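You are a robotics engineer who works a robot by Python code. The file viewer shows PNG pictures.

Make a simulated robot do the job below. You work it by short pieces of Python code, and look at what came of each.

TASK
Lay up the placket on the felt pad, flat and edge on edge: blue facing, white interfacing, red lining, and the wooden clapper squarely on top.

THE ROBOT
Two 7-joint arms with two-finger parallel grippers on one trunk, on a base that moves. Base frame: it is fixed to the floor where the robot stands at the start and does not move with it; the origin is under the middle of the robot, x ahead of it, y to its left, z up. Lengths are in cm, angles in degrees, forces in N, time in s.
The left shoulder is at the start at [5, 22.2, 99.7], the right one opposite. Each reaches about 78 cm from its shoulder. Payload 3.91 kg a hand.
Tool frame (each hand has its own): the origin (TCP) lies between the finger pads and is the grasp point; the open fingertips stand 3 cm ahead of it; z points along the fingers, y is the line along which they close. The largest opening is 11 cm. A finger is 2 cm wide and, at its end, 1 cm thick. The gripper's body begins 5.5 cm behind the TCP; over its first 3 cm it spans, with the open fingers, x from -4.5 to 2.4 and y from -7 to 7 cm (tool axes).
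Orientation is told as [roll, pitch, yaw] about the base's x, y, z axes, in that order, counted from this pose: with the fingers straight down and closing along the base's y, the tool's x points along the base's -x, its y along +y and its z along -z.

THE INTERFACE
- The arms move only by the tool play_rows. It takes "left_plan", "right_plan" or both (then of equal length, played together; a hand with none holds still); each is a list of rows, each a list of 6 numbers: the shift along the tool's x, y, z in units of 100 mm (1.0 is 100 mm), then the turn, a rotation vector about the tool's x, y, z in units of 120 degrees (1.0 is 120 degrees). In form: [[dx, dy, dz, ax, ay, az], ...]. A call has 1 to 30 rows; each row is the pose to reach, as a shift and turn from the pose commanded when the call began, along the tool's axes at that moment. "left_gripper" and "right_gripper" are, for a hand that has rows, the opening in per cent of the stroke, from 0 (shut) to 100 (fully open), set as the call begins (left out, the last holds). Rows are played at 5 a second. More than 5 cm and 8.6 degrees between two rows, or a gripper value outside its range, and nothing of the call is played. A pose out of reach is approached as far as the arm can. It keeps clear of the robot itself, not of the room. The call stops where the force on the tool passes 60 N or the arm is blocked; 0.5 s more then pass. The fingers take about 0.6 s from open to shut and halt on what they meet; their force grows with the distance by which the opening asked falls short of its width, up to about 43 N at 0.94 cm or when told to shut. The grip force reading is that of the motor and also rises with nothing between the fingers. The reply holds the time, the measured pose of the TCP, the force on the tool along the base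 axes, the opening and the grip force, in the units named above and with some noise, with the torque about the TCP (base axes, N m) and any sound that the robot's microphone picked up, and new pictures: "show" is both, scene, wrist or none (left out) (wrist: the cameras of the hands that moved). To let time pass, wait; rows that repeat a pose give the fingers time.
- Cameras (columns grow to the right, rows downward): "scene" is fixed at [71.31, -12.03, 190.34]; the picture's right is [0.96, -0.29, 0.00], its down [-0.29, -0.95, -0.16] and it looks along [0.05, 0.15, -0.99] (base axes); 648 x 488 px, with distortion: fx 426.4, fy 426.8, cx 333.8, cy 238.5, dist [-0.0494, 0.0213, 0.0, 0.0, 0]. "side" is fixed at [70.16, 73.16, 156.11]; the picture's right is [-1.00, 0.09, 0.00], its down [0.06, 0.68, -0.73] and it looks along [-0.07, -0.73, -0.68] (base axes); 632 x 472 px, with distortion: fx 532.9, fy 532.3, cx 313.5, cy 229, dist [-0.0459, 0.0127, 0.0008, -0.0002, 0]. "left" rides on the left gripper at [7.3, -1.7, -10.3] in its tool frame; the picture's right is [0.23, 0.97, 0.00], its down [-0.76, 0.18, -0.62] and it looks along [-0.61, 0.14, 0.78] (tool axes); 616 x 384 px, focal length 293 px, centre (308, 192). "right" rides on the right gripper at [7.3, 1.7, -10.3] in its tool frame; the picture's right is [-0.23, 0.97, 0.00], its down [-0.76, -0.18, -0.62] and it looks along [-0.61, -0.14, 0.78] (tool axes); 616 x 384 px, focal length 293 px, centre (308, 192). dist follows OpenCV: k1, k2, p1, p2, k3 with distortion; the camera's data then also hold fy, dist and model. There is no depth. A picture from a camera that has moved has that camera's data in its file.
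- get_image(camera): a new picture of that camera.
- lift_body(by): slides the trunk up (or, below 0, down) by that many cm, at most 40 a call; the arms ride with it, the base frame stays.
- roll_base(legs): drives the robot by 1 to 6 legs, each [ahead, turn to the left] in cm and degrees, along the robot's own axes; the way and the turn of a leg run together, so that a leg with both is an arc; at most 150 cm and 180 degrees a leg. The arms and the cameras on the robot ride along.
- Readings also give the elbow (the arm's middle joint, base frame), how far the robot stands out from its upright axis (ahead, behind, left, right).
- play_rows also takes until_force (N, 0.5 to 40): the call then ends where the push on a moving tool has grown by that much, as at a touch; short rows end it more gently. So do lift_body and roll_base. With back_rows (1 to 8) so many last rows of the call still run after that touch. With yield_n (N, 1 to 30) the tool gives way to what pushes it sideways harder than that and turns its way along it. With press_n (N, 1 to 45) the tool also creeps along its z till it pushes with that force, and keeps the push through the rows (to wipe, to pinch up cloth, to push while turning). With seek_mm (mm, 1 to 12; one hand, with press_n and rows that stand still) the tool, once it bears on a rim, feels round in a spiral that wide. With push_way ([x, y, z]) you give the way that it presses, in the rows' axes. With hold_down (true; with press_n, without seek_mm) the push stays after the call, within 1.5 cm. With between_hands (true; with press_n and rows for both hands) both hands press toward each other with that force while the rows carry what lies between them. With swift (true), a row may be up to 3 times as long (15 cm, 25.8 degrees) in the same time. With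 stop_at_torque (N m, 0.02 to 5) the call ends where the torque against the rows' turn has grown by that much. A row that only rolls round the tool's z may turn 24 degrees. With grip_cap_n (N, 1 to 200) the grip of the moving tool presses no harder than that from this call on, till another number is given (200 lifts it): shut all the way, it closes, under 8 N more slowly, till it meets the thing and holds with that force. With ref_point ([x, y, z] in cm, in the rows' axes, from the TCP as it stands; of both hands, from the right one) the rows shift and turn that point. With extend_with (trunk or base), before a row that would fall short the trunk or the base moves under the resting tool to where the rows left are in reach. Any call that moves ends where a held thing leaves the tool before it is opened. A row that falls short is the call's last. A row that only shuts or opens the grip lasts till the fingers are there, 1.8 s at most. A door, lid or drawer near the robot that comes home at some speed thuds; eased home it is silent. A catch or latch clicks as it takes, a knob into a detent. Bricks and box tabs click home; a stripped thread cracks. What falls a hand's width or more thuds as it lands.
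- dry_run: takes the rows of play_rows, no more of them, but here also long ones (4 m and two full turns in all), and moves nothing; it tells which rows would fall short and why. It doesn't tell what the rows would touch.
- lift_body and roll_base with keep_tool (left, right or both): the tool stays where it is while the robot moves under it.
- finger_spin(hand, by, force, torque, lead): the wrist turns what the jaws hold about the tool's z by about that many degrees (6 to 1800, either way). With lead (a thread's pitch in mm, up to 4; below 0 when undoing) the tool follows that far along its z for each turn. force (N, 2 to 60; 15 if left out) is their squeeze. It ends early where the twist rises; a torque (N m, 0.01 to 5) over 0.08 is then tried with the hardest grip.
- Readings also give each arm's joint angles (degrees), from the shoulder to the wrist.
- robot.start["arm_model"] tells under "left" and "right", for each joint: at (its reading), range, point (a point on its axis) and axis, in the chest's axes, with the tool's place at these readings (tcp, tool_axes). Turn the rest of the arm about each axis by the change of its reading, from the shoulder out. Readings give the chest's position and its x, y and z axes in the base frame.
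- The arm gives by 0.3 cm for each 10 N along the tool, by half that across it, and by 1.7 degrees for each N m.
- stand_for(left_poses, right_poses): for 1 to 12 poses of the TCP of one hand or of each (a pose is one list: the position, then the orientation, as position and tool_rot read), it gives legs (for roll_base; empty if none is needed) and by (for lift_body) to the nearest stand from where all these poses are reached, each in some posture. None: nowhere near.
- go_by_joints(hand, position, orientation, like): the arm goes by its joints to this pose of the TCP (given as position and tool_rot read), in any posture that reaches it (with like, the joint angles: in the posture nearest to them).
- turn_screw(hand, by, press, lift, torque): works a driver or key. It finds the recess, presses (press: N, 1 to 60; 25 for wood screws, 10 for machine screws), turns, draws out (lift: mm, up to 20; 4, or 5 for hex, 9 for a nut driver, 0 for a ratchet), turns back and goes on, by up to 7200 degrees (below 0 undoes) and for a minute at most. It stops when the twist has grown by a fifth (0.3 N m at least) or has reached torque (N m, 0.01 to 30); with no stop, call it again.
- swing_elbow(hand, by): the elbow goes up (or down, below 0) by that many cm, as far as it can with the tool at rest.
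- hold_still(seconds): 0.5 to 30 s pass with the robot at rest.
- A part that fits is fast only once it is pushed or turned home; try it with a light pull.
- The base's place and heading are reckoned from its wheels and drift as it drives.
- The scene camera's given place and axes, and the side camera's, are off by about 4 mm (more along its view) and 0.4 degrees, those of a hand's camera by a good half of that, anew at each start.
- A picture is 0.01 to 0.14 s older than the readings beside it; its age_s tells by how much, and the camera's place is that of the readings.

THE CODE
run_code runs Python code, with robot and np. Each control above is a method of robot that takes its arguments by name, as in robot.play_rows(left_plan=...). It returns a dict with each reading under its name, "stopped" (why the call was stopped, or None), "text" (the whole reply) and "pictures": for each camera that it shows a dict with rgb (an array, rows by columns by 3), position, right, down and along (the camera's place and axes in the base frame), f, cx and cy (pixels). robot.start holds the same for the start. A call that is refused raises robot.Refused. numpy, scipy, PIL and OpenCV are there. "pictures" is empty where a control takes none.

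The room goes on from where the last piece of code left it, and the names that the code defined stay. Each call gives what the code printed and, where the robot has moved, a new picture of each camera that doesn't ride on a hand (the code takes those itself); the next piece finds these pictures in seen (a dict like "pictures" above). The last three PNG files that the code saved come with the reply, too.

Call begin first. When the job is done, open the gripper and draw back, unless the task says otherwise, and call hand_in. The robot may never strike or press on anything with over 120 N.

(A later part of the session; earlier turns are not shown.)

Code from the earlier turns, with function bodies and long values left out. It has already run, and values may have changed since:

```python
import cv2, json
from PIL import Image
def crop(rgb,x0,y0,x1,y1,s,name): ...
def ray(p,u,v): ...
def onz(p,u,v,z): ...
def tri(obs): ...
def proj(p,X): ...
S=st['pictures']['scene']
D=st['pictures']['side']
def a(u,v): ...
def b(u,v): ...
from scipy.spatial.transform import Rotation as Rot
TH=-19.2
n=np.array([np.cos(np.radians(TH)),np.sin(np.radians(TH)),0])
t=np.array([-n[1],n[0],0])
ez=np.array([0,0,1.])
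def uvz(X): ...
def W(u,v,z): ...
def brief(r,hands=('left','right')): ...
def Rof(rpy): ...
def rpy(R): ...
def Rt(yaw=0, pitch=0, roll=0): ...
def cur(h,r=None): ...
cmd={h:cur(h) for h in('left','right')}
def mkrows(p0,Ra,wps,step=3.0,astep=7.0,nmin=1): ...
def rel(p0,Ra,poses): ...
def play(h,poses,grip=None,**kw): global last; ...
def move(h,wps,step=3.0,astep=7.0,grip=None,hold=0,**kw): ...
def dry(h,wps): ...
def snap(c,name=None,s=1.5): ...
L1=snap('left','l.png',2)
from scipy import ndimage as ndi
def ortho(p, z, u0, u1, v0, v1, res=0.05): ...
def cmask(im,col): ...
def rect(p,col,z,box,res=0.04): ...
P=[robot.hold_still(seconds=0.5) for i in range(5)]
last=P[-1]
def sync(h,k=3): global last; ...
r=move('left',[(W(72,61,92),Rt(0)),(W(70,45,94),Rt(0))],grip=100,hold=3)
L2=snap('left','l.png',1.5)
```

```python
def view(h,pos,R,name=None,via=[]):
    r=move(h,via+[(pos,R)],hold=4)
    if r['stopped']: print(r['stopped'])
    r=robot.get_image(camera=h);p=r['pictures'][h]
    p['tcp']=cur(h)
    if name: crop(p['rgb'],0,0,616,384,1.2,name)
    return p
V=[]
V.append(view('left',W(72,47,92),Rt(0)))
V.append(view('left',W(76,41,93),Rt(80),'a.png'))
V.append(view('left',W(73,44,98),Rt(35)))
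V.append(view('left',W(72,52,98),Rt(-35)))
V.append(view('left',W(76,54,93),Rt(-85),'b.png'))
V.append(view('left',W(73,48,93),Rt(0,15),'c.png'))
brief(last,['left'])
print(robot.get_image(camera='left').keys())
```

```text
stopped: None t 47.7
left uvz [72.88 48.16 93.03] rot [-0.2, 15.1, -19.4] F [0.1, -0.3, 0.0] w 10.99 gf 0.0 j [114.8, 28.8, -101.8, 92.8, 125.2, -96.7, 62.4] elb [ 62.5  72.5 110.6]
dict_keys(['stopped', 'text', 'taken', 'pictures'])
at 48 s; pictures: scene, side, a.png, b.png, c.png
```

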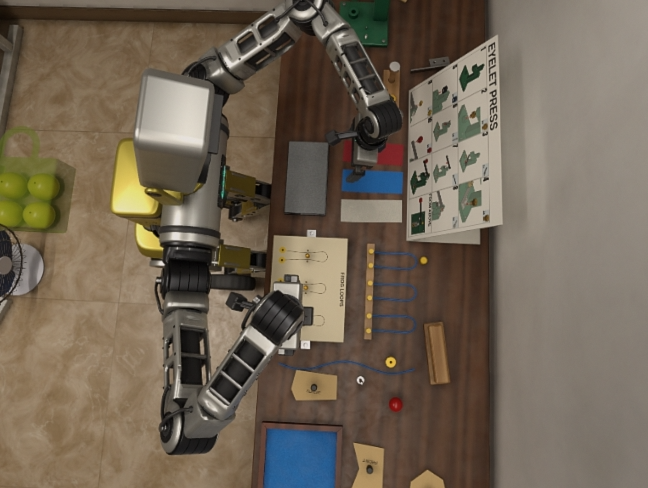

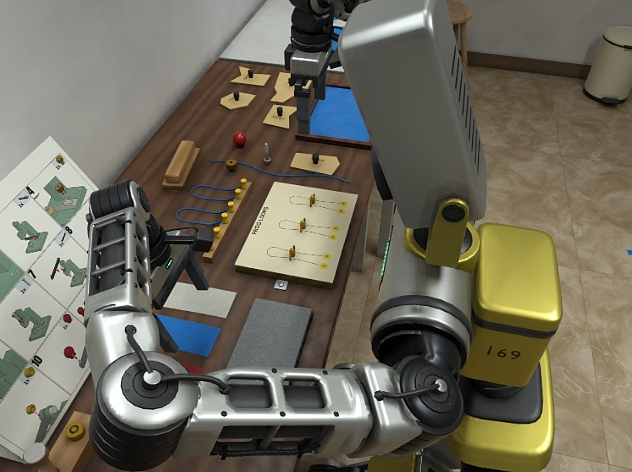

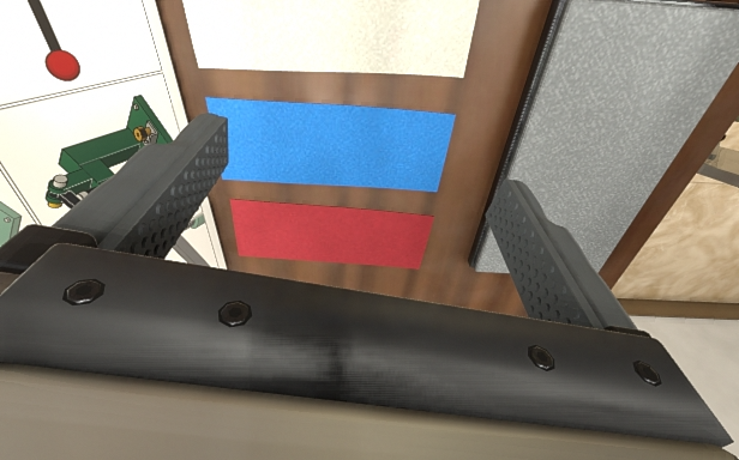

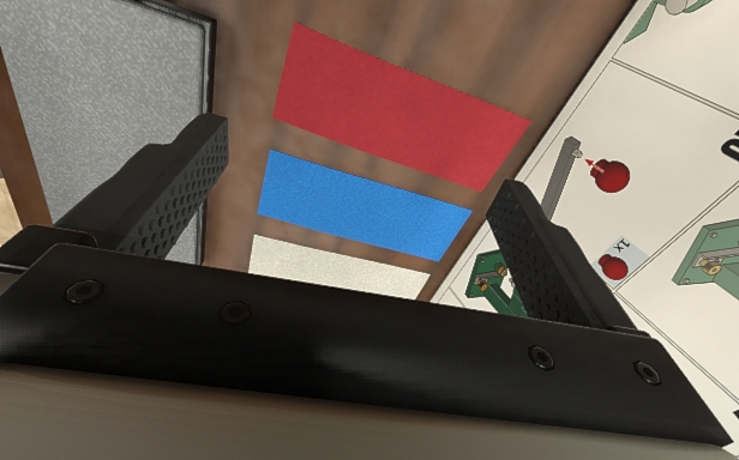

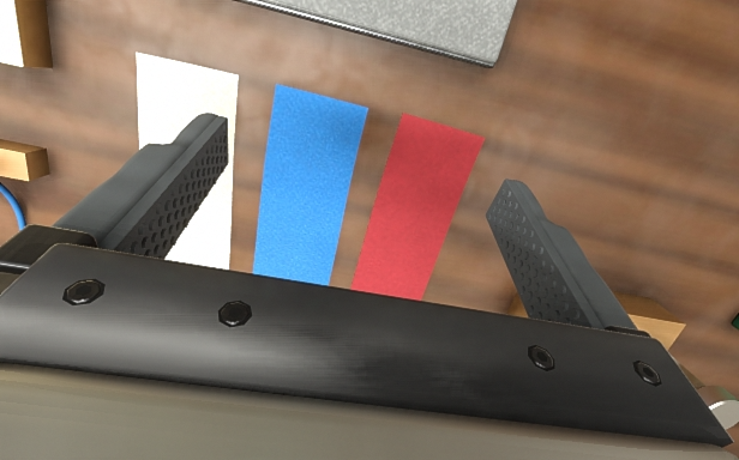

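```python
from scipy.optimize import least_squares
# mask of the gripper in left pictures (open fingers)
GM=np.zeros((384,616),np.uint8)
cv2.fillPoly(GM,[np.array([[0,190],[25,186],[46,184],[122,119],[143,116],[168,93],[192,96],[192,138],[138,213],[440,265],[404,180],[420,148],[437,150],[456,186],[473,188],[518,272],[545,276],[616,360],[616,384],[0,384]])],1)
GM=ndi.binary_dilation(GM,iterations=5)
def corr(p,x):
    q=dict(p);A=np.stack([p['right'],p['down'],p['along']],1)
    q['position']=np.array(p['position'])+A@x[:3];B=A@Rot.from_rotvec(np.radians(x[3:6])).as_matrix()
    q['right'],q['down'],q['along']=B[:,0],B[:,1],B[:,2];return q
def rays(p,uv):
    K=np.array([[p['f'],0,p['cx']],[0,p.get('fy',p['f']),p['cy']],[0,0,1.]])
    xy=cv2.undistortPoints(np.asarray(uv,float).reshape(-1,1,2),K,np.array(p.get('dist',np.zeros(5)),float))[:,0]
    return xy[:,:1]*p['right']+xy[:,1:]*p['down']+p['along']
def onzs(p,uv,z):
    r=rays(p,uv);o=np.array(p['position']);return uvz(o+r*((z-o[2])/r[:,2])[:,None])
def sides(rc):
    cu,cv,an,L,Wd=rc;a_=np.array([np.cos(np.radians(an)),np.sin(np.radians(an))]);b_=np.array([-a_[1],a_[0]]);c=np.array([cu,cv])
    return [(c+a_*L/2,a_,b_,Wd),(c-a_*L/2,-a_,b_,Wd),(c+b_*Wd/2,b_,a_,L),(c-b_*Wd/2,-b_,a_,L)]
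def feat(im,col):
    f=im.astype(float)
    if col=='blue': return f[...,2]-f[...,0]
    if col=='red': return f[...,0]-f[...,1]
    if col=='white': return np.minimum(f[...,0],np.minimum(f[...,1],f[...,2]))
    if col=='gray': return f[...,2]
def edges(p,rc,z,col,mask=None,sr=7,thr=25,ds=0.4):
    F=feat(p['rgb'],col);out=[]
    for si,(m,nv,tv,ln) in enumerate(sides(rc)):
        for s in np.arange(-ln/2+0.5,ln/2-0.49,ds):
            q=m+tv*s;P=proj(p,[W(*q,z),W(*(q+tv*0.2),z),W(*(q+nv*0.2),z)])
            tt=P[1]-P[0];nn=np.array([-tt[1],tt[0]])/np.linalg.norm(tt)
            if nn@(P[2]-P[0])<0: nn=-nn
            ks=np.arange(-sr-3,sr+3.01,0.25);Q=P[0]+ks[:,None]*nn
            if Q.min()<1 or Q[:,0].max()>F.shape[1]-2 or Q[:,1].max()>F.shape[0]-2: continue
            if mask is not None and mask[Q[:,1].astype(int),Q[:,0].astype(int)].any(): continue
            f=ndi.map_coordinates(F,[Q[:,1],Q[:,0]],order=1)
            g=-ndi.gaussian_filter1d(f,3,order=1);i=12+np.argmax(g[12:-12])
            hi,lo=f[i-12:i-7].mean(),f[i+8:i+13].mean()
            if hi-lo<thr: continue
            w_=np.clip(g[i-6:i+7],0,None)**2;k=(w_*ks[i-6:i+7]).sum()/w_.sum()
            out.append((si,*(P[0]+k*nn)))
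    return np.array(out).reshape(-1,3)
def eres(p,E,rc,z):
    if len(E)==0: return np.zeros(0)
    X=onzs(p,E[:,1:],z)[:,:2];sd=sides(rc)
    M=np.array([s[0] for s in sd])[E[:,0].astype(int)];N=np.array([s[1] for s in sd])[E[:,0].astype(int)]
    return ((X-M)*N).sum(1)
RC={'blue':[78.1,44.85,-0.45,16.1,6.05],'red':[78.2,52.9,-2.4,16.1,6.05],'white':[78.0,36.9,1.6,16.1,6.05]}
VV=V+[L1,L2];xc=np.zeros(6);zc=80.1
for it in range(2):
    EE=[(p,c,edges(corr(p,xc),RC[c],zc,c,GM,sr=8 if it==0 else 4)) for p in VV for c in RC]
    def res(x):
        rc={c:x[7+5*i:12+5*i] for i,c in enumerate(RC)}
        return np.concatenate([eres(corr(p,x[:6]),E,rc[c],x[6]) for p,c,E in EE]+[x[:3]/0.25*0.2,x[3:6]/0.25*0.2,[(x[6]-80.1)*3]])
    o=least_squares(res,np.r_[xc,zc,np.concatenate([RC[c] for c in RC])],loss='soft_l1',f_scale=0.05)
    xc=o.x[:6];zc=o.x[6];RC={c:list(o.x[7+5*i:12+5*i]) for i,c in enumerate(RC)}
    print(xc.round(3),zc,{c:np.round(RC[c],2) for c in RC},np.median(abs(o.fun)),len(o.fun))
def fitrect(ps,rc,z,col,mask=None,fix=None,sr=8,**k):
    rc=list(rc)
    for it in range(2):
        EE=[(p,edges(p,rc,z,col,mask,sr=sr if it==0 else min(sr,4),**k)) for p in ps]
        r0=np.array(rc)
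        o=least_squares(lambda x:np.concatenate([eres(p,E,x,z) for p,E in EE]+[(x-r0)*0.01]),rc,loss='soft_l1',f_scale=0.05);rc=list(o.x)
    return np.round(rc,2),round(float(np.median(abs(o.fun))),3),[int(sum((E[:,0]==i).sum() for p,E in EE)) for i in range(4)]
for p in VV: print(fitrect([corr(p,xc)],RC['blue'],zc,'blue',GM))
```

```text
[ 0.378  0.086  0.561 -0.099 -0.676 -0.193] 80.22384369911 {'blue': array([78.45, 44.96, -0.74, 16.17,  6.06]), 'red': array([78.51, 52.98, -2.74, 16.12,  6.03]), 'white': array([78.39, 36.92,  1.32, 16.19,  6.09])} 0.029810860625346568 2026
[ 0.379  0.09   0.559 -0.1   -0.685 -0.16 ] 80.23133437084316 {'blue': array([78.45, 44.96, -0.76, 16.16,  6.06]), 'red': array([78.52, 52.98, -2.76, 16.11,  6.03]), 'white': array([78.38, 36.92,  1.29, 16.19,  6.08])} 0.028898930969426147 2057
(array([78.52, 44.95, -0.87, 16.23,  6.07]), 0.019, [13, 13, 39, 39])
(array([78.39, 44.98, -0.62, 16.08,  6.05]), 0.02, [1, 13, 38, 38])
(array([78.4 , 44.98, -0.78, 16.2 ,  6.05]), 0.022, [13, 13, 39, 38])
(array([78.5 , 44.98, -0.71, 16.14,  6.08]), 0.022, [13, 13, 38, 38])
(array([78.43, 44.96, -0.66, 16.11,  6.07]), 0.021, [13, 13, 38, 38])
(array([78.43, 44.93, -0.9 , 16.17,  6.06]), 0.021, [0, 13, 32, 32])
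(array([78.37, 44.95, -0.88, 16.11,  6.03]), 0.02, [13, 13, 38, 38])
(array([78.47, 44.96, -0.84, 16.18,  6.05]), 0.021, [13, 13, 38, 38])
at 48 s; pictures: none, as the robot has not moved
```

```python
print(sync('right',1))
Rc=Rt(60,-35)
r=move('right',[(W(66,22,102),Rc),(W(68,24,91),Rc)],hold=2);brief(r,['right'])
def settle(h,pos,R,k=2,tol=0.05):
    # correct the commanded pose till the measured one fits
    for i in range(k):
        m,M=cur(h);e=pos-m;er=Rot.from_matrix(R@M.T).as_rotvec()
        if np.linalg.norm(e)<tol and np.degrees(np.linalg.norm(er))<0.25: break
        p,Q=cmd[h];play(h,[(p+e,Rot.from_rotvec(er).as_matrix()@Q)]*4)
        cmd[h]=(pos.copy(),R.copy())
    return uvz(cur(h)[0]).round(2),np.round(rpy(cur(h)[1])-[0,0,TH],2)
cu,cv,an=RC['blue'][:3]
r=move('left',[(W(cu,cv,90),Rt(an)),(W(cu,cv,84),Rt(an))],grip=30,hold=3);brief(r,['left'])
print(settle('left',W(cu,cv,84),Rt(an)))
snap('left','l.png');snap('right','r.png');
```

```text
[ 61.74  10.07 107.89]
stopped: None t 51.8
right uvz [68.19 24.2  90.83] rot [0.5, -34.9, 40.6] F [0.7, 0.1, 0.0] w 11.0 gf 0.1 j [104.3, 67.7, -89.2, 135.8, -81.6, 61.4, -169.8] elb [ 50.7 -10.9 103.1]
stopped: None t 53.5
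left uvz [78.29 44.93 84.05] rot [-0.2, 0.3, -19.8] F [-0.2, 0.2, -0.5] w 3.26 gf 0.1 j [107.5, 23.3, -107.2, 92.5, 106.1, -79.6, 64.6] elb [ 65.3  70.  107.5]
(array([78.27, 45.15, 83.95]), array([-0.2, -0.3, -1.3]))
at 55 s; pictures: scene, side, l.png, r.png
```

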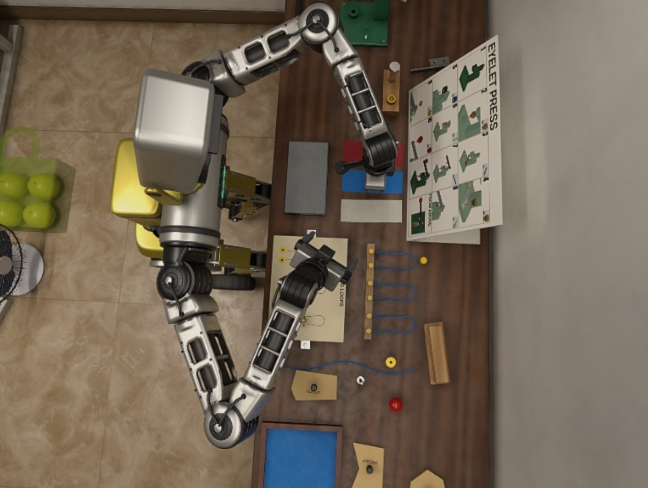

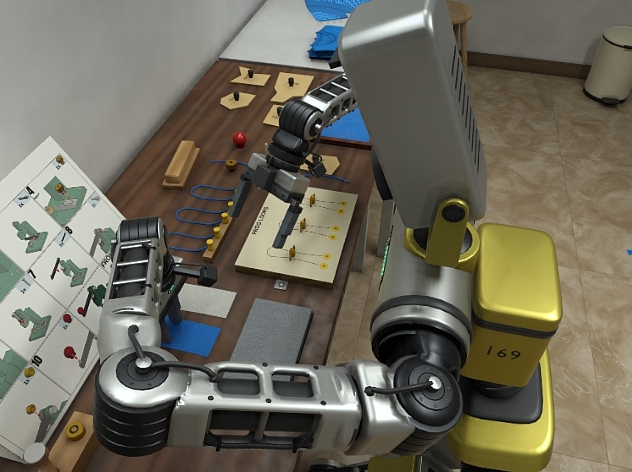

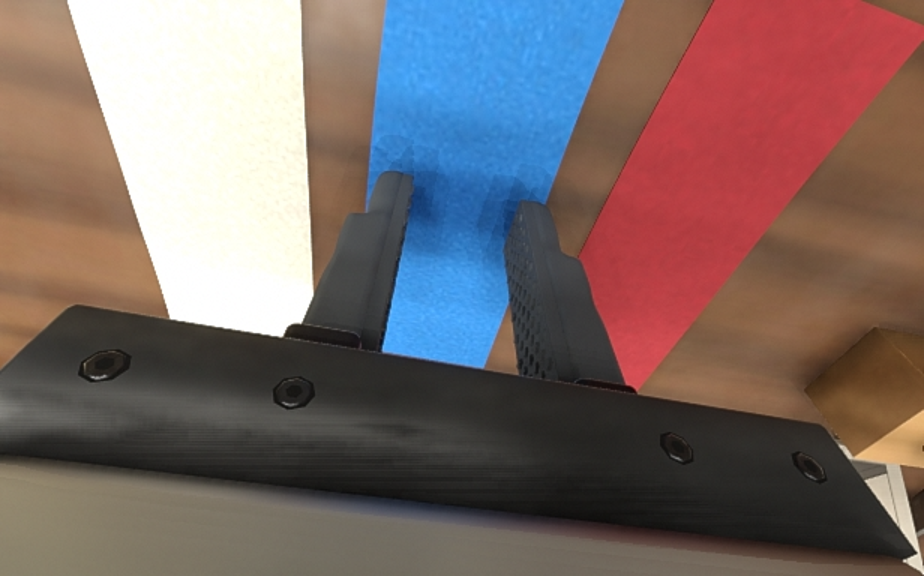

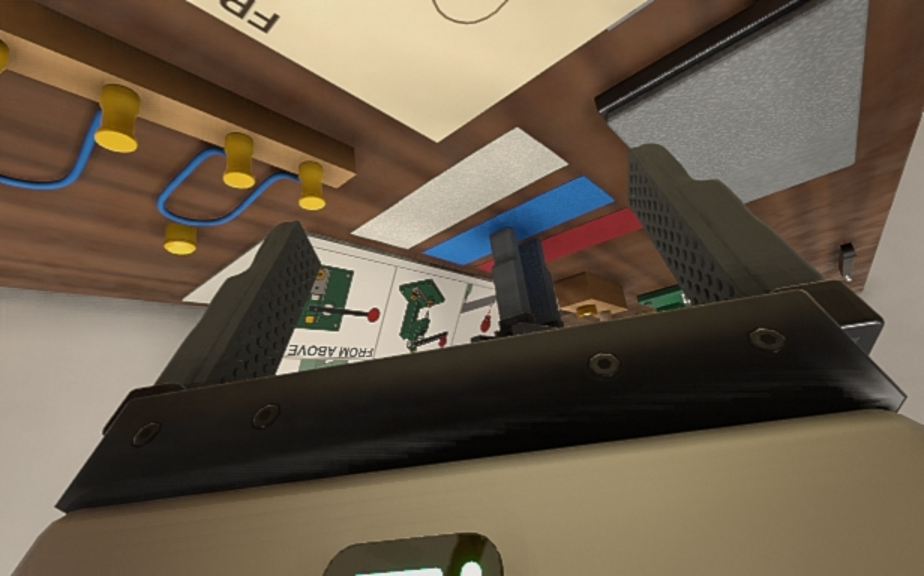

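```python
def look(tag=''):
    pl=robot.get_image(camera='left')['pictures']['left'];pr=robot.get_image(camera='right')['pictures']['right']
    Image.fromarray(pl['rgb'][::-1,::-1]).resize((924,576),Image.BICUBIC).save('l%s.png'%tag)
    Image.fromarray(pr['rgb'][::-1,::-1][120:384,120:500]).resize((1140,792),Image.BICUBIC).save('r%s.png'%tag)
    return pl,pr
p,R=cmd['left']
r=move('left',(np.array([p[0],p[1],82.8]),R),step=0.15,until_force=2.5);brief(r,['left'])
r=play('left',[cmd['left']]*8,press_n=5);brief(r,['left'])
r=play('left',[cmd['left']]*8,grip=0,press_n=5);brief(r,['left'])
pl,pr=look()
```

```text
stopped: stopped in row 7 (left hand): the force on the tool changed by as much as was asked; the commanded pose now lies on the row's line, as far along as the tool got t 57.3
left uvz [78.17 45.16 83.22] rot [-0.2, -0.2, -20.5] F [0.2, 0.3, -0.4] w 3.26 gf 0.0 j [106.7, 23.8, -107.6, 93.8, 104.7, -78.6, 65.0] elb [ 65.   70.4 107.4]
stopped: None t 59.1
left uvz [78.17 45.16 83.2 ] rot [-0.2, -0.3, -20.5] F [-0.4, 0.8, 6.4] w 3.26 gf 0.1 j [106.6, 23.9, -107.5, 93.8, 104.5, -78.5, 65.0] elb [ 64.6  70.3 106.9]
stopped: None t 65.7
left uvz [78.19 45.15 83.2 ] rot [-0.2, -0.2, -20.5] F [-0.5, 1.2, 6.8] w 0.67 gf 18.7 j [106.4, 23.9, -107.2, 93.6, 104.5, -78.8, 64.9] elb [ 64.8  70.2 107.2]
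at 66 s; pictures: scene, side, l.png, r.png
```

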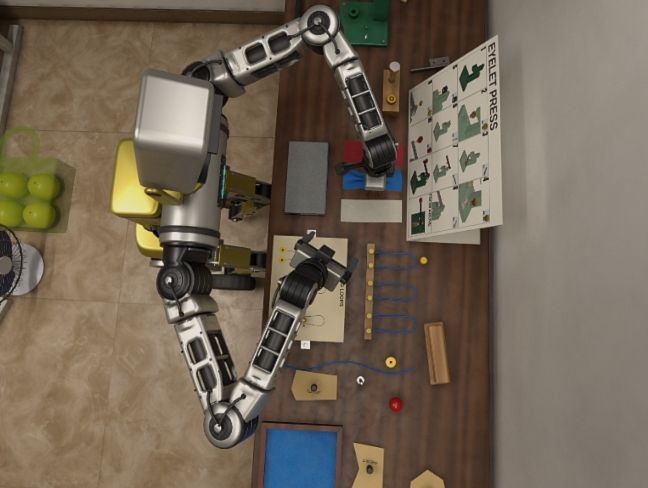

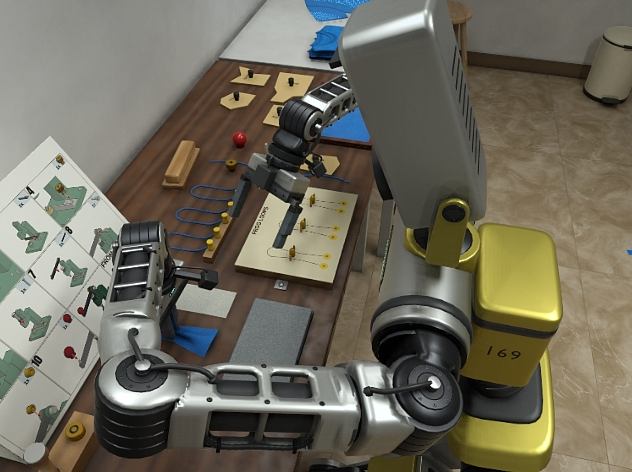

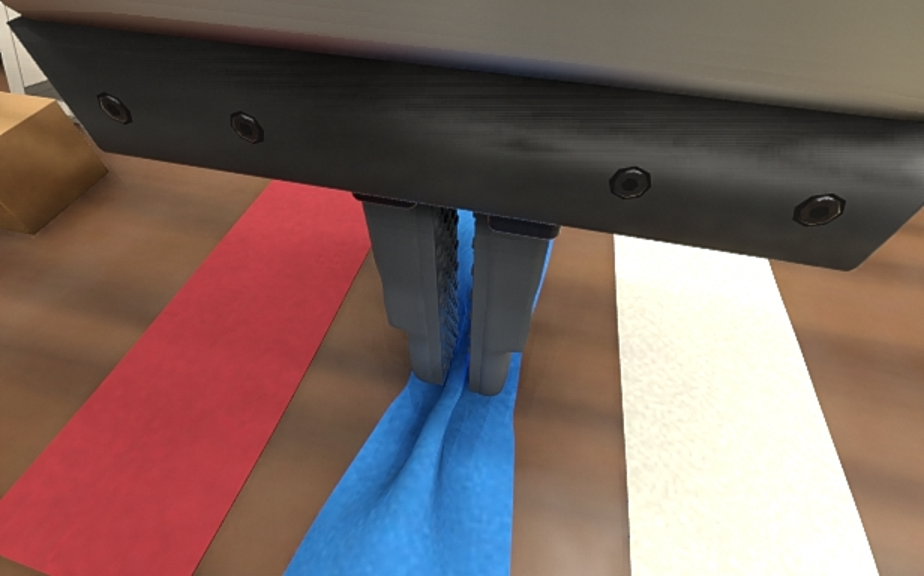

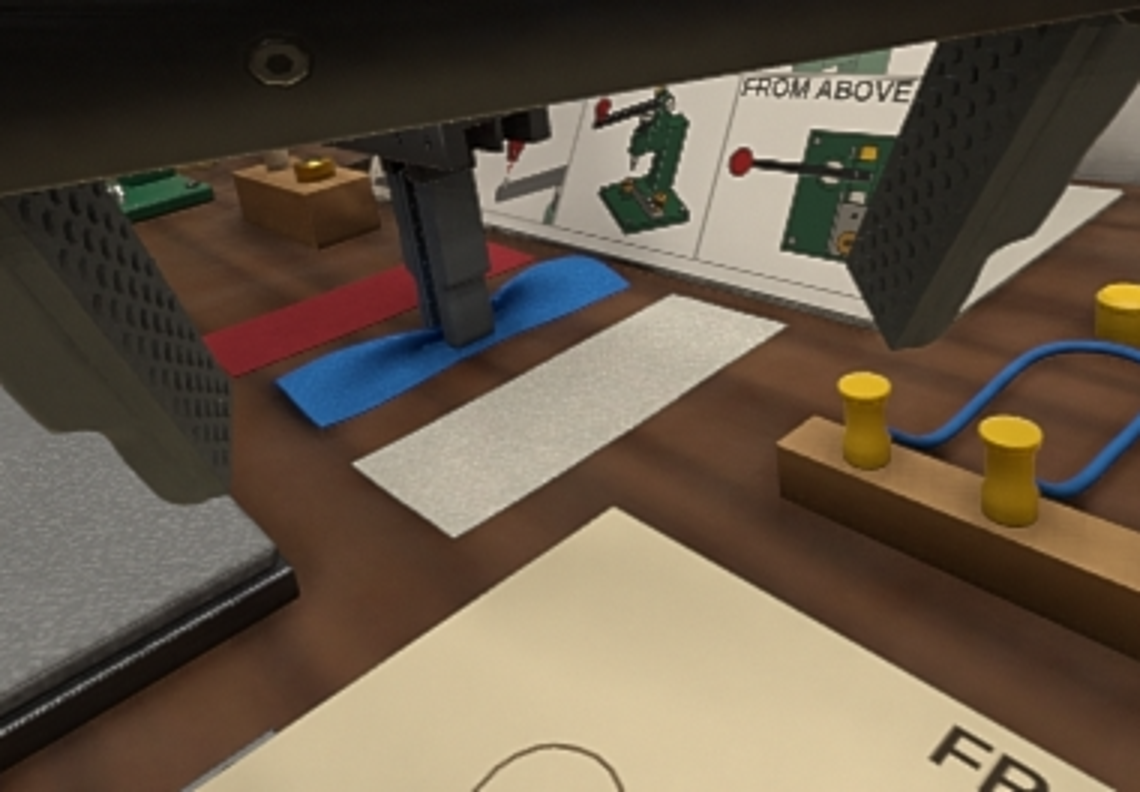

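```python
pinch_blue=cur('left')
p,R=cmd['left']
r=move('left',(p+5*ez,R),step=0.4,hold=3);brief(r,['left'])
pl,pr=look()
```

```text
stopped: None t 69.0
left uvz [78.4  45.3  87.87] rot [0.0, -0.1, -20.3] F [-0.7, -0.1, 0.4] w 0.64 gf 19.1 j [110.1, 24.2, -103.5, 92.0, 108.1, -84.5, 63.5] elb [ 64.5  70.3 108.8]
at 69 s; pictures: scene, side, l.png, r.png
```

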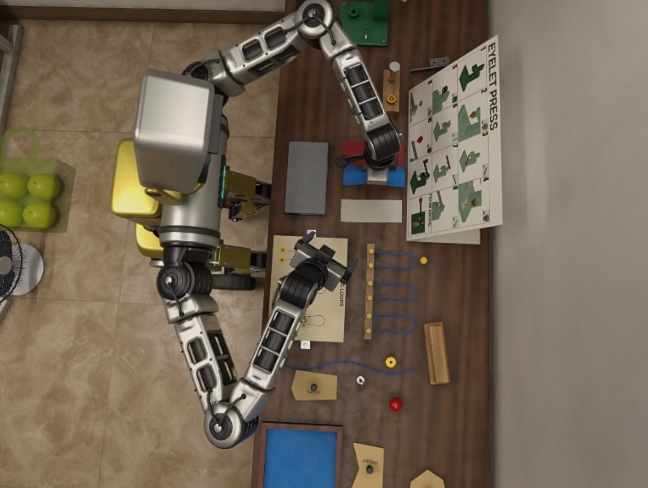

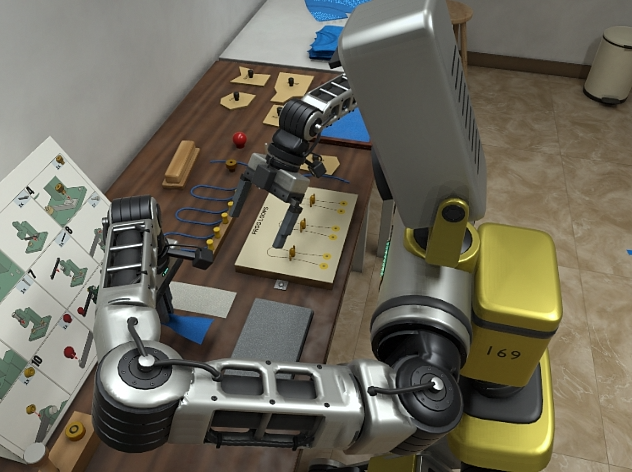

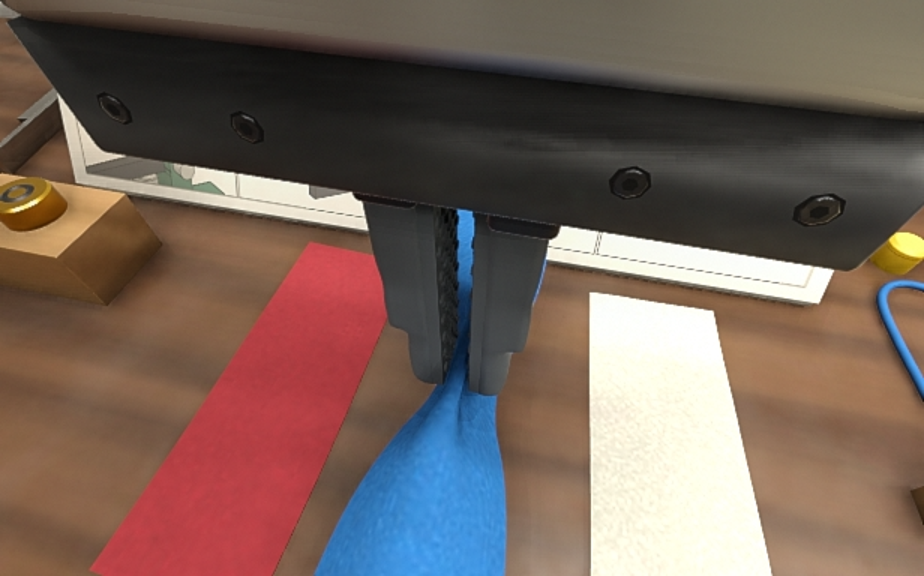

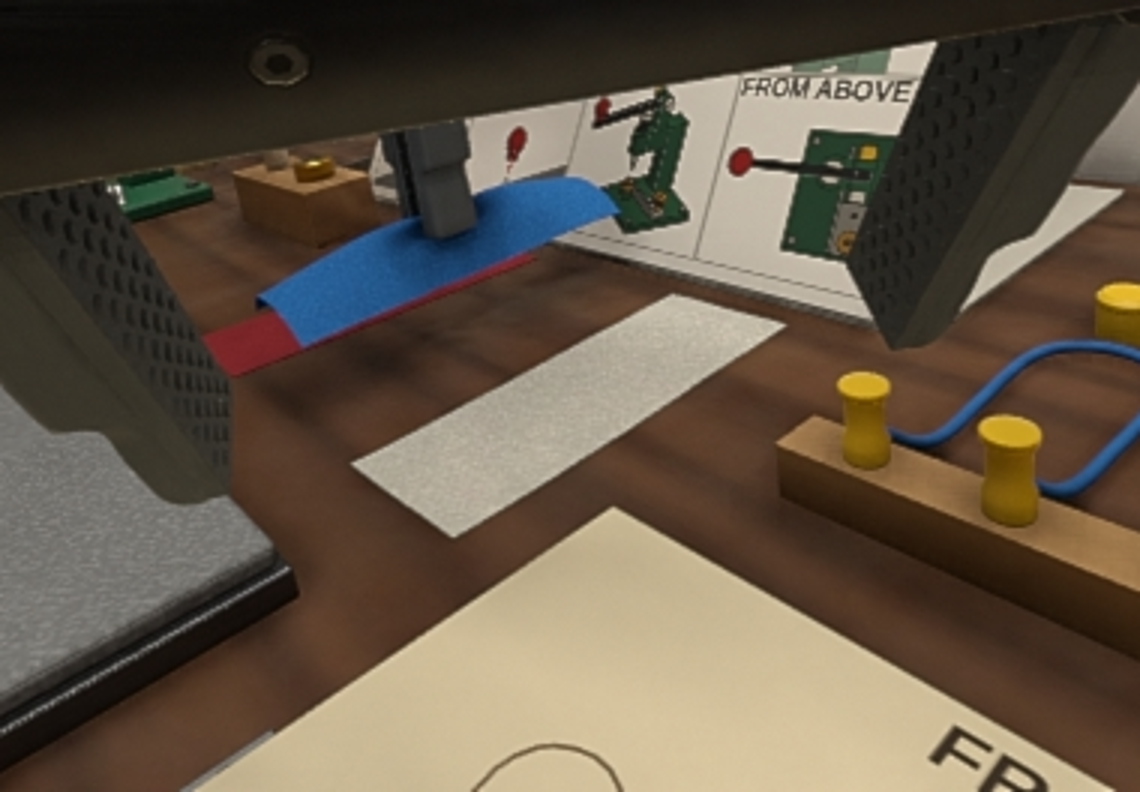

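```python
ims=[]
for p in [V[1],V[4],V[3]]:
    im,us,vs=ortho(corr(p,xc),81.4,52,72,32,58,0.05)
    im=im.copy()
    for u in range(52,72,2): cv2.line(im,(0,int((72-u)/0.05)),(6,int((72-u)/0.05)),(255,255,0),1);cv2.putText(im,str(u),(8,int((72-u)/0.05)+4),0,0.35,(255,255,0))
    for v in range(32,58,2): cv2.line(im,(int((58-v)/0.05),0),(int((58-v)/0.05),6),(255,255,0),1);cv2.putText(im,str(v),(int((58-v)/0.05)-6,18),0,0.35,(255,255,0))
    ims.append(im)
Image.fromarray(np.hstack(ims)).save('a.png')
for P_,nm in((S,'scene'),(D,'side')):
    print(nm,fitrect([P_],[62,45.2,90,19.5,10.5],81.9,'gray',thr=15,sr=5), fitrect([P_],[79.6,45.2,0,16,6],80.5,'blue',sr=5))
for pos,R in [(W(60,22,92),Rt(75,-30)),(W(58,24,92),Rt(65,-30)),(W(62,26,92),Rt(80,-25)),(W(56,26,92),Rt(55,-30))]:
    print(dry('right',[(pos,R)]))
```

```text
scene (array([62.62, 45.46, 89.9 , 19.59, 10.48]), 0.013, [24, 24, 47, 47]) (array([80.08, 45.39, -0.12, 16.15,  6.06]), 0.011, [13, 13, 38, 38])
side (array([61.65, 45.03, 89.96, 19.49, 10.47]), 0.013, [24, 24, 47, 47]) (array([79.05, 45.04, -0.29, 16.06,  6.04]), 0.013, [13, 13, 38, 38])
every row is in reach
right hand would fall short: row 2 (row 2: joint 4 at its end (1 is at the shoulder); short by 5.0 cm and 4.0 degrees; the last pose is in reach with the trunk moved by -10.0 cm; with extend_with the robot looks for a place from which the rows are in reach)
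every row is in reach
right hand would fall short: row 1, 2 (row 1: joint 4 at its end (1 is at the shoulder); short by 1.8 cm and 1.0 degrees; the last pose is in reach with the trunk moved by -10.0 cm; with extend_with the robot looks for a place from which the rows are in reach)
at 69 s; pictures: scene, side, a.png
```

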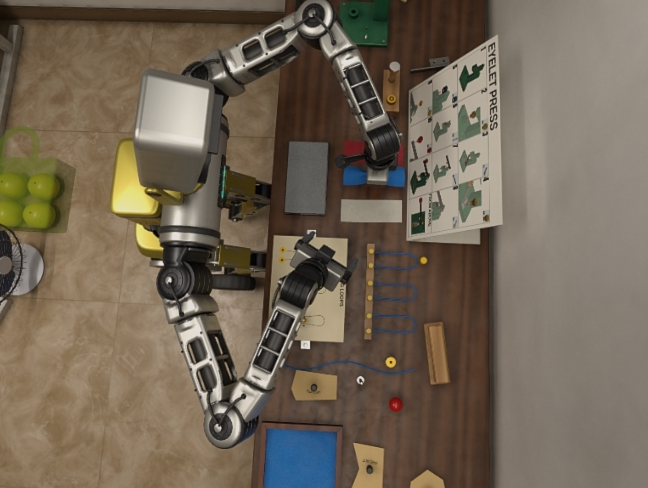

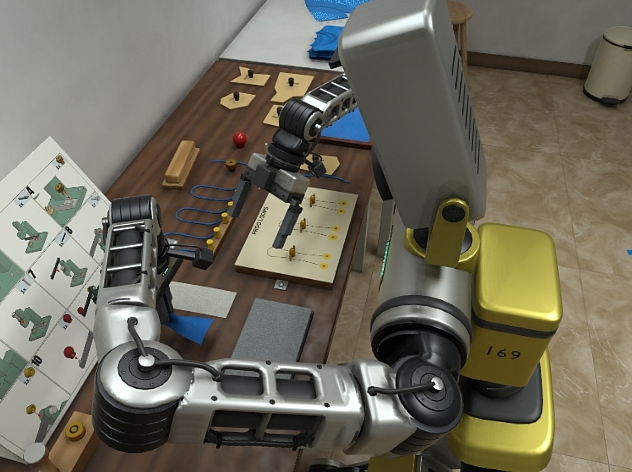

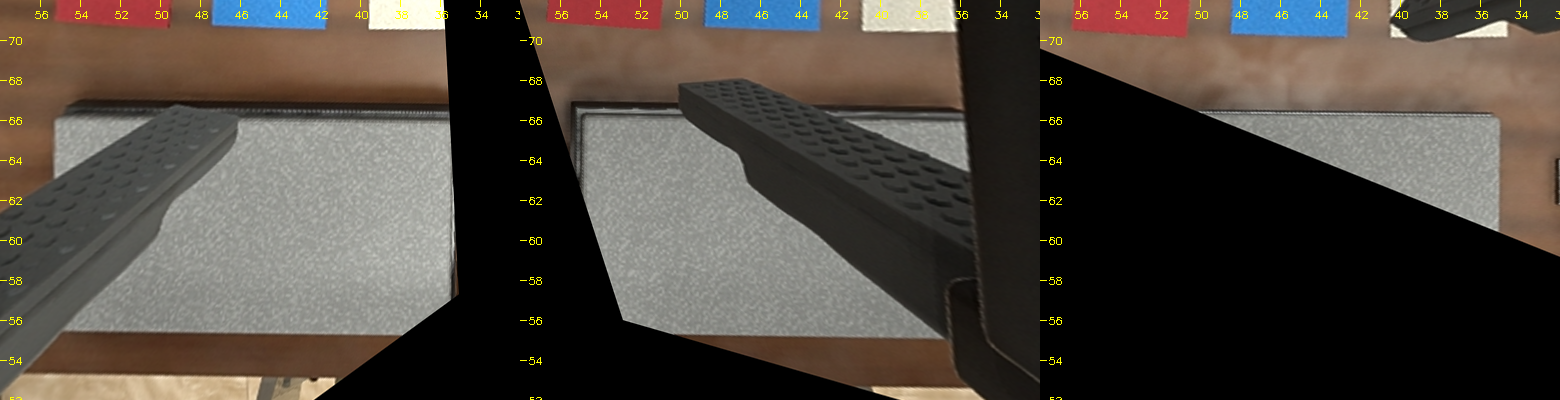

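```python
r=move('right',(W(61,23,92),Rt(78,-28)),hold=2);brief(r,['right'])
def place_pose(pinch,rc,tgt):
    # pinch: measured TCP pose at pinch; rc: strip (u,v,ang) then; tgt: wanted (u,v,ang)
    p=uvz(pinch[0]);yaw=rpy(pinch[1])[2]-TH;da=tgt[2]-rc[2];c,s=np.cos(np.radians(da)),np.sin(np.radians(da))
    off=np.array([[c,-s],[s,c]])@(p[:2]-np.array(rc[:2]))
    return np.array(tgt[:2])+off,yaw+da
PAD=[60.95,45.15,-90.6]
q,yw=place_pose(pinch_blue,RC['blue'],PAD);print(q,yw)
r=move('left',[(W(76,45.3,91),Rt(-1)),(W(*q,91),Rt(yw)),(W(*q,87.5),Rt(yw))],step=1.0,astep=4,hold=3);brief(r,['left'])
pl,pr=look()
```

```text
stopped: stopped in row 4 (right hand): the arm was blocked (forearm on something outside); the commanded pose is now the measured one t 71.8
right uvz [64.65 23.2  91.53] rot [-0.3, -30.5, 49.8] F [-0.6, -0.3, -0.1] w 11.0 gf 0.0 j [47.9, 42.1, -17.5, 138.5, -87.7, 108.5, -172.3] elb [56.1 -4.1 86.1]
[61.1335134  45.40326615] -91.13570328881548
stopped: None t 79.2
left uvz [61.19 45.55 87.19] rot [-0.1, 0.1, -110.3] F [0.2, 0.2, -0.5] w 0.26 gf 43.5 j [107.6, 32.6, -92.1, 130.3, 106.3, -86.2, 5.8] elb [ 62.9  74.5 107.5]
at 79 s; pictures: scene, side, l.png, r.png
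```

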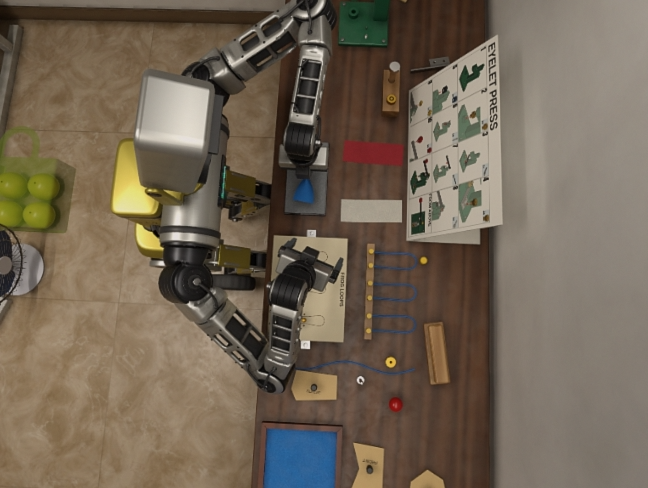

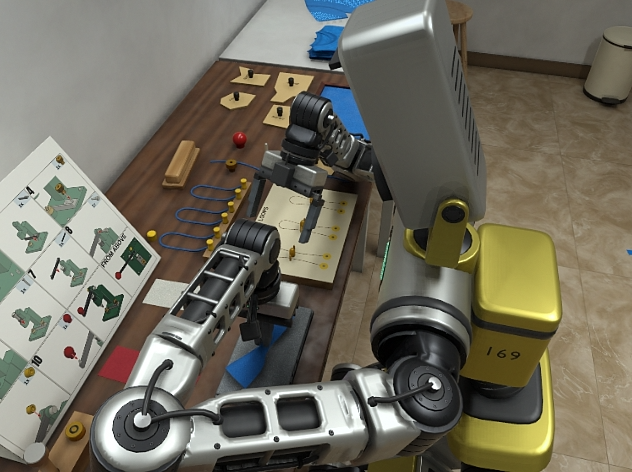

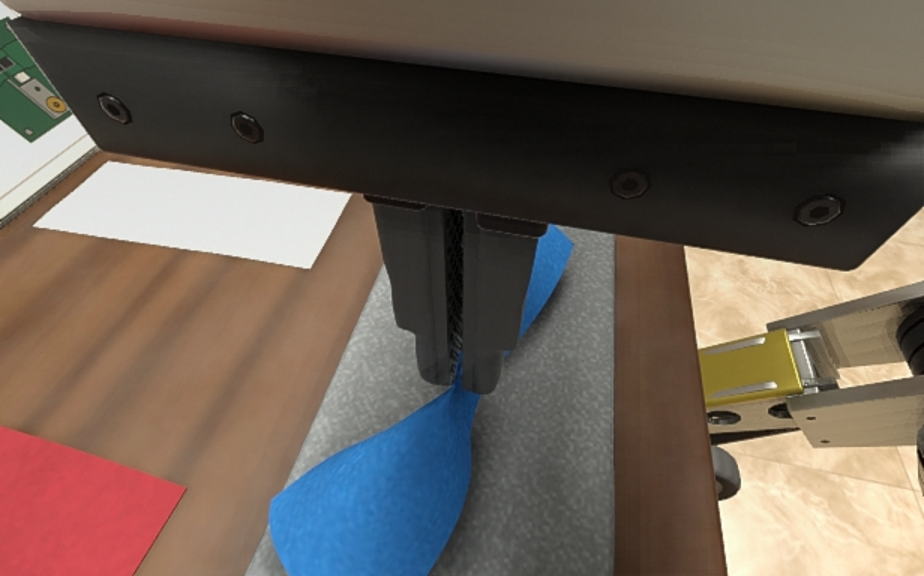

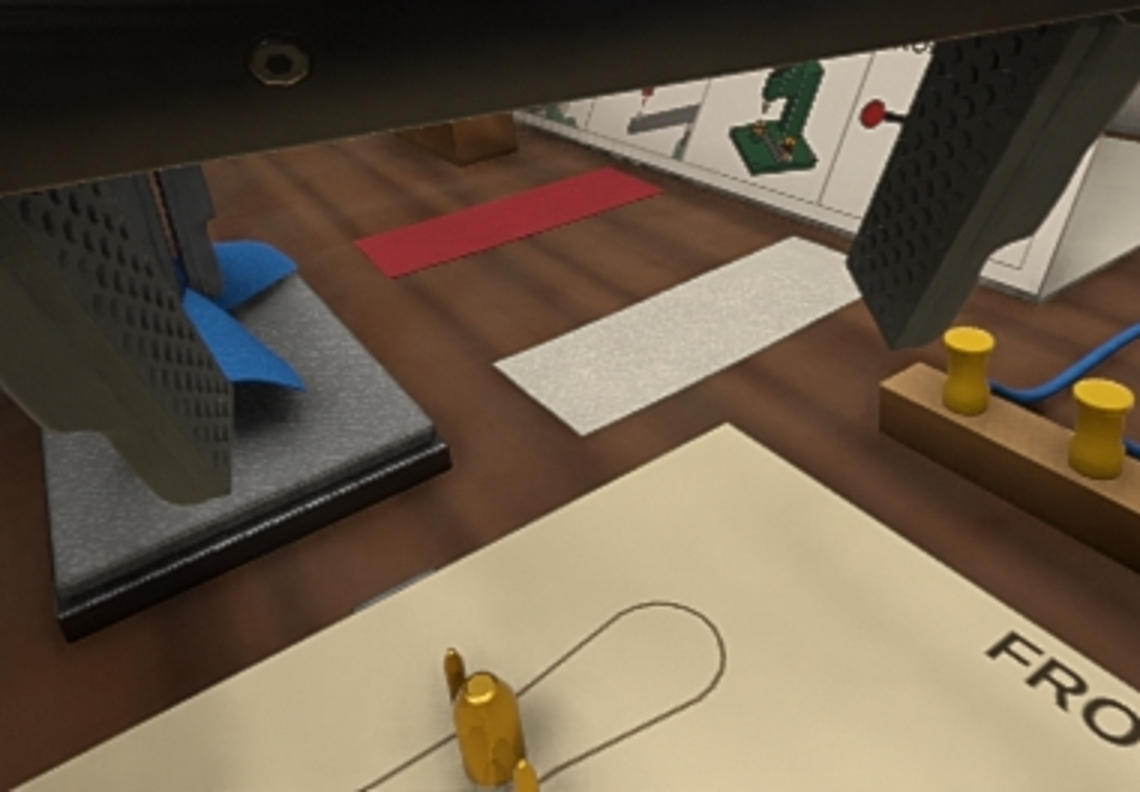

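```python
r=robot.swing_elbow(hand='right',by=15);last=r;print(r['text'][:60]);brief(r)
cmd['right']=cur('right')
s=snap('scene');crop(s['rgb'],240,220,420,440,4,'a.png');crop(S['rgb'],240,220,420,440,4,'b.png')
```

```text
time_s: 79.7
left_position: [72.77, 22.89, 87.21]
left_tool_
stopped: None t 79.7
left uvz [61.19 45.55 87.21] rot [-0.1, 0.1, -110.3] F [0.1, 0.2, -0.3] w 0.26 gf 43.3 j [107.6, 32.6, -92.0, 130.3, 106.3, -86.2, 5.8] elb [ 62.7  74.3 107.8]
right uvz [64.63 23.18 91.51] rot [-0.3, -30.5, 49.8] F [-0.9, 0.4, 0.2] w 11.0 gf 0.0 j [48.0, 42.1, -17.5, 138.5, -87.6, 108.5, -172.3] elb [56.1 -4.1 86.1]
at 80 s; pictures: scene, side, a.png, b.png
```

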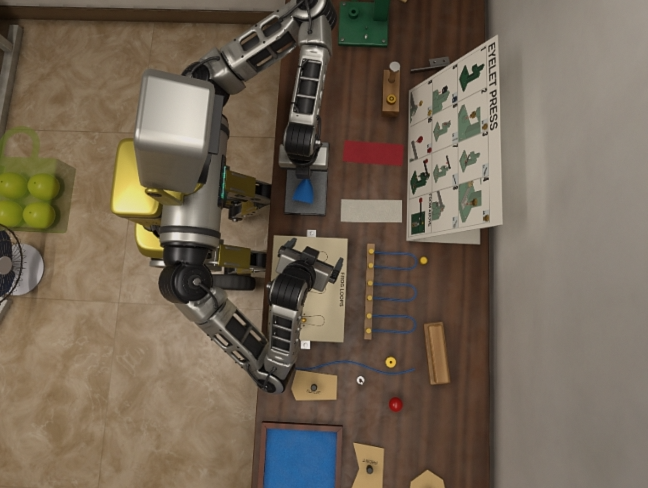

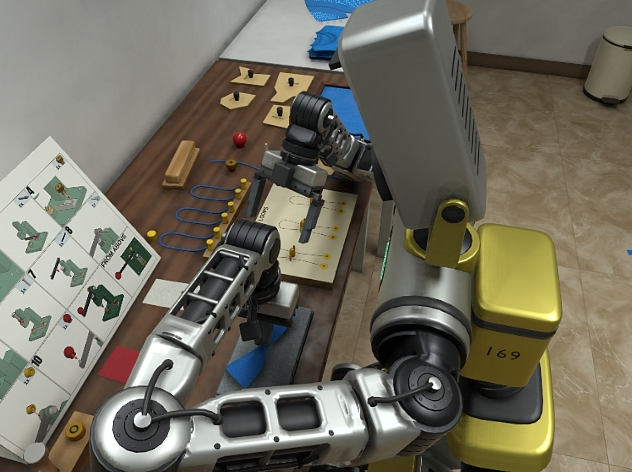

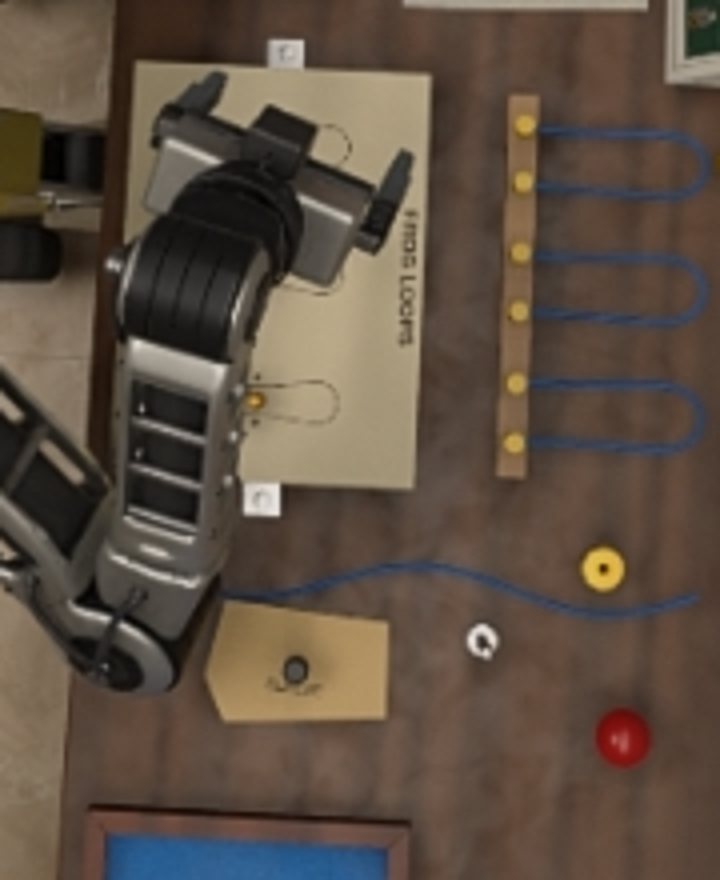

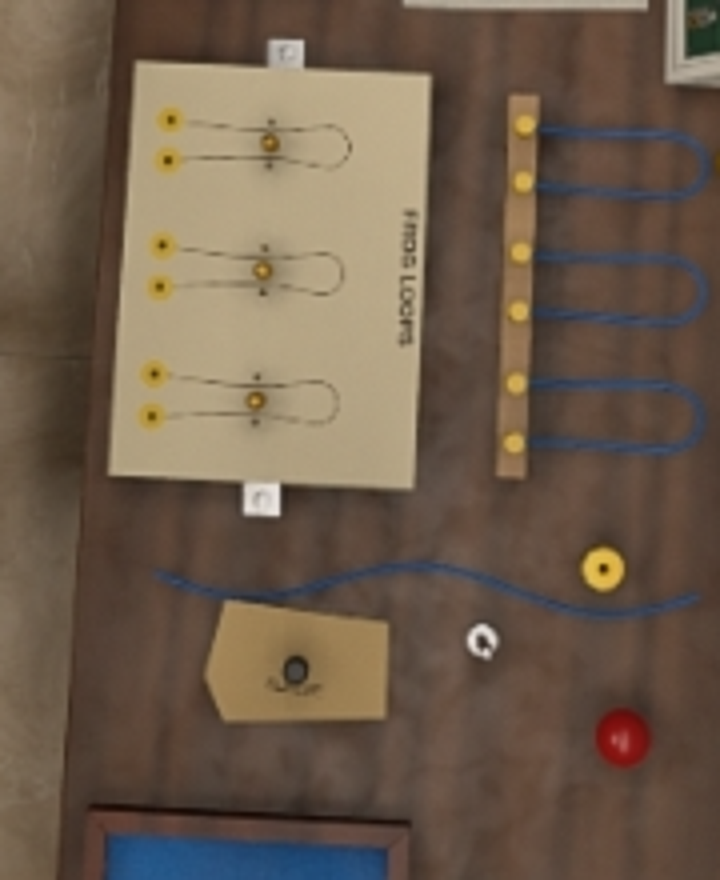

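```python
print(r['text'][-400:])
r=robot.lift_body(by=8,keep_tool='left');last=r;brief(r);print(r['text'][-300:])
cmd['right']=cur('right');cmd['left']=cur('left')
pl,pr=look()
```

```text
[48.0, 42.1, -17.5, 138.5, -87.6, 108.5, -172.3]
right_elbow: [51.6, -22.31, 86.13]
right hand out of reach, approached as far as the arm can: row 1
trunk travel left (down, up): [-24.0, 24.2]
robot x, y, heading: [43.48, 24.8, -19.3]
stands out: [38.5, 29.3, 42.3, 48.8]
chest position: [43.55, 24.74, 99.68]
chest axes: [[0.9443, -0.329, 0.0], [0.329, 0.9443, 0.0], [0.0, 0.0, 1.0]]
stops so far: 1
stopped: None t 81.6
left uvz [61.4  45.48 87.09] rot [-0.1, 0.1, -110.3] F [-0.1, -0.4, 0.1] w 0.26 gf 42.7 j [99.2, 31.2, -102.6, 131.7, 90.9, -79.0, 8.4] elb [ 64.4  73.4 111.6]
right uvz [64.56 23.23 99.49] rot [-0.3, -30.5, 49.8] F [-0.1, 0.2, -0.3] w 11.0 gf 0.1 j [47.4, 41.9, -17.2, 138.6, -88.0, 108.8, -172.5] elb [55.8 -3.8 93.7]
.8, -172.5]
right_elbow: [51.47, -21.96, 93.69]
trunk travel left (down, up): [-32.0, 16.2]
robot x, y, heading: [43.48, 24.8, -19.3]
stands out: [38.5, 29.3, 42.2, 48.7]
chest position: [43.48, 24.87, 107.86]
chest axes: [[0.9443, -0.329, 0.0], [0.329, 0.9443, 0.0], [0.0, 0.0, 1.0]]
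stops so far: 1
at 82 s; pictures: scene, side, l.png, r.png
```

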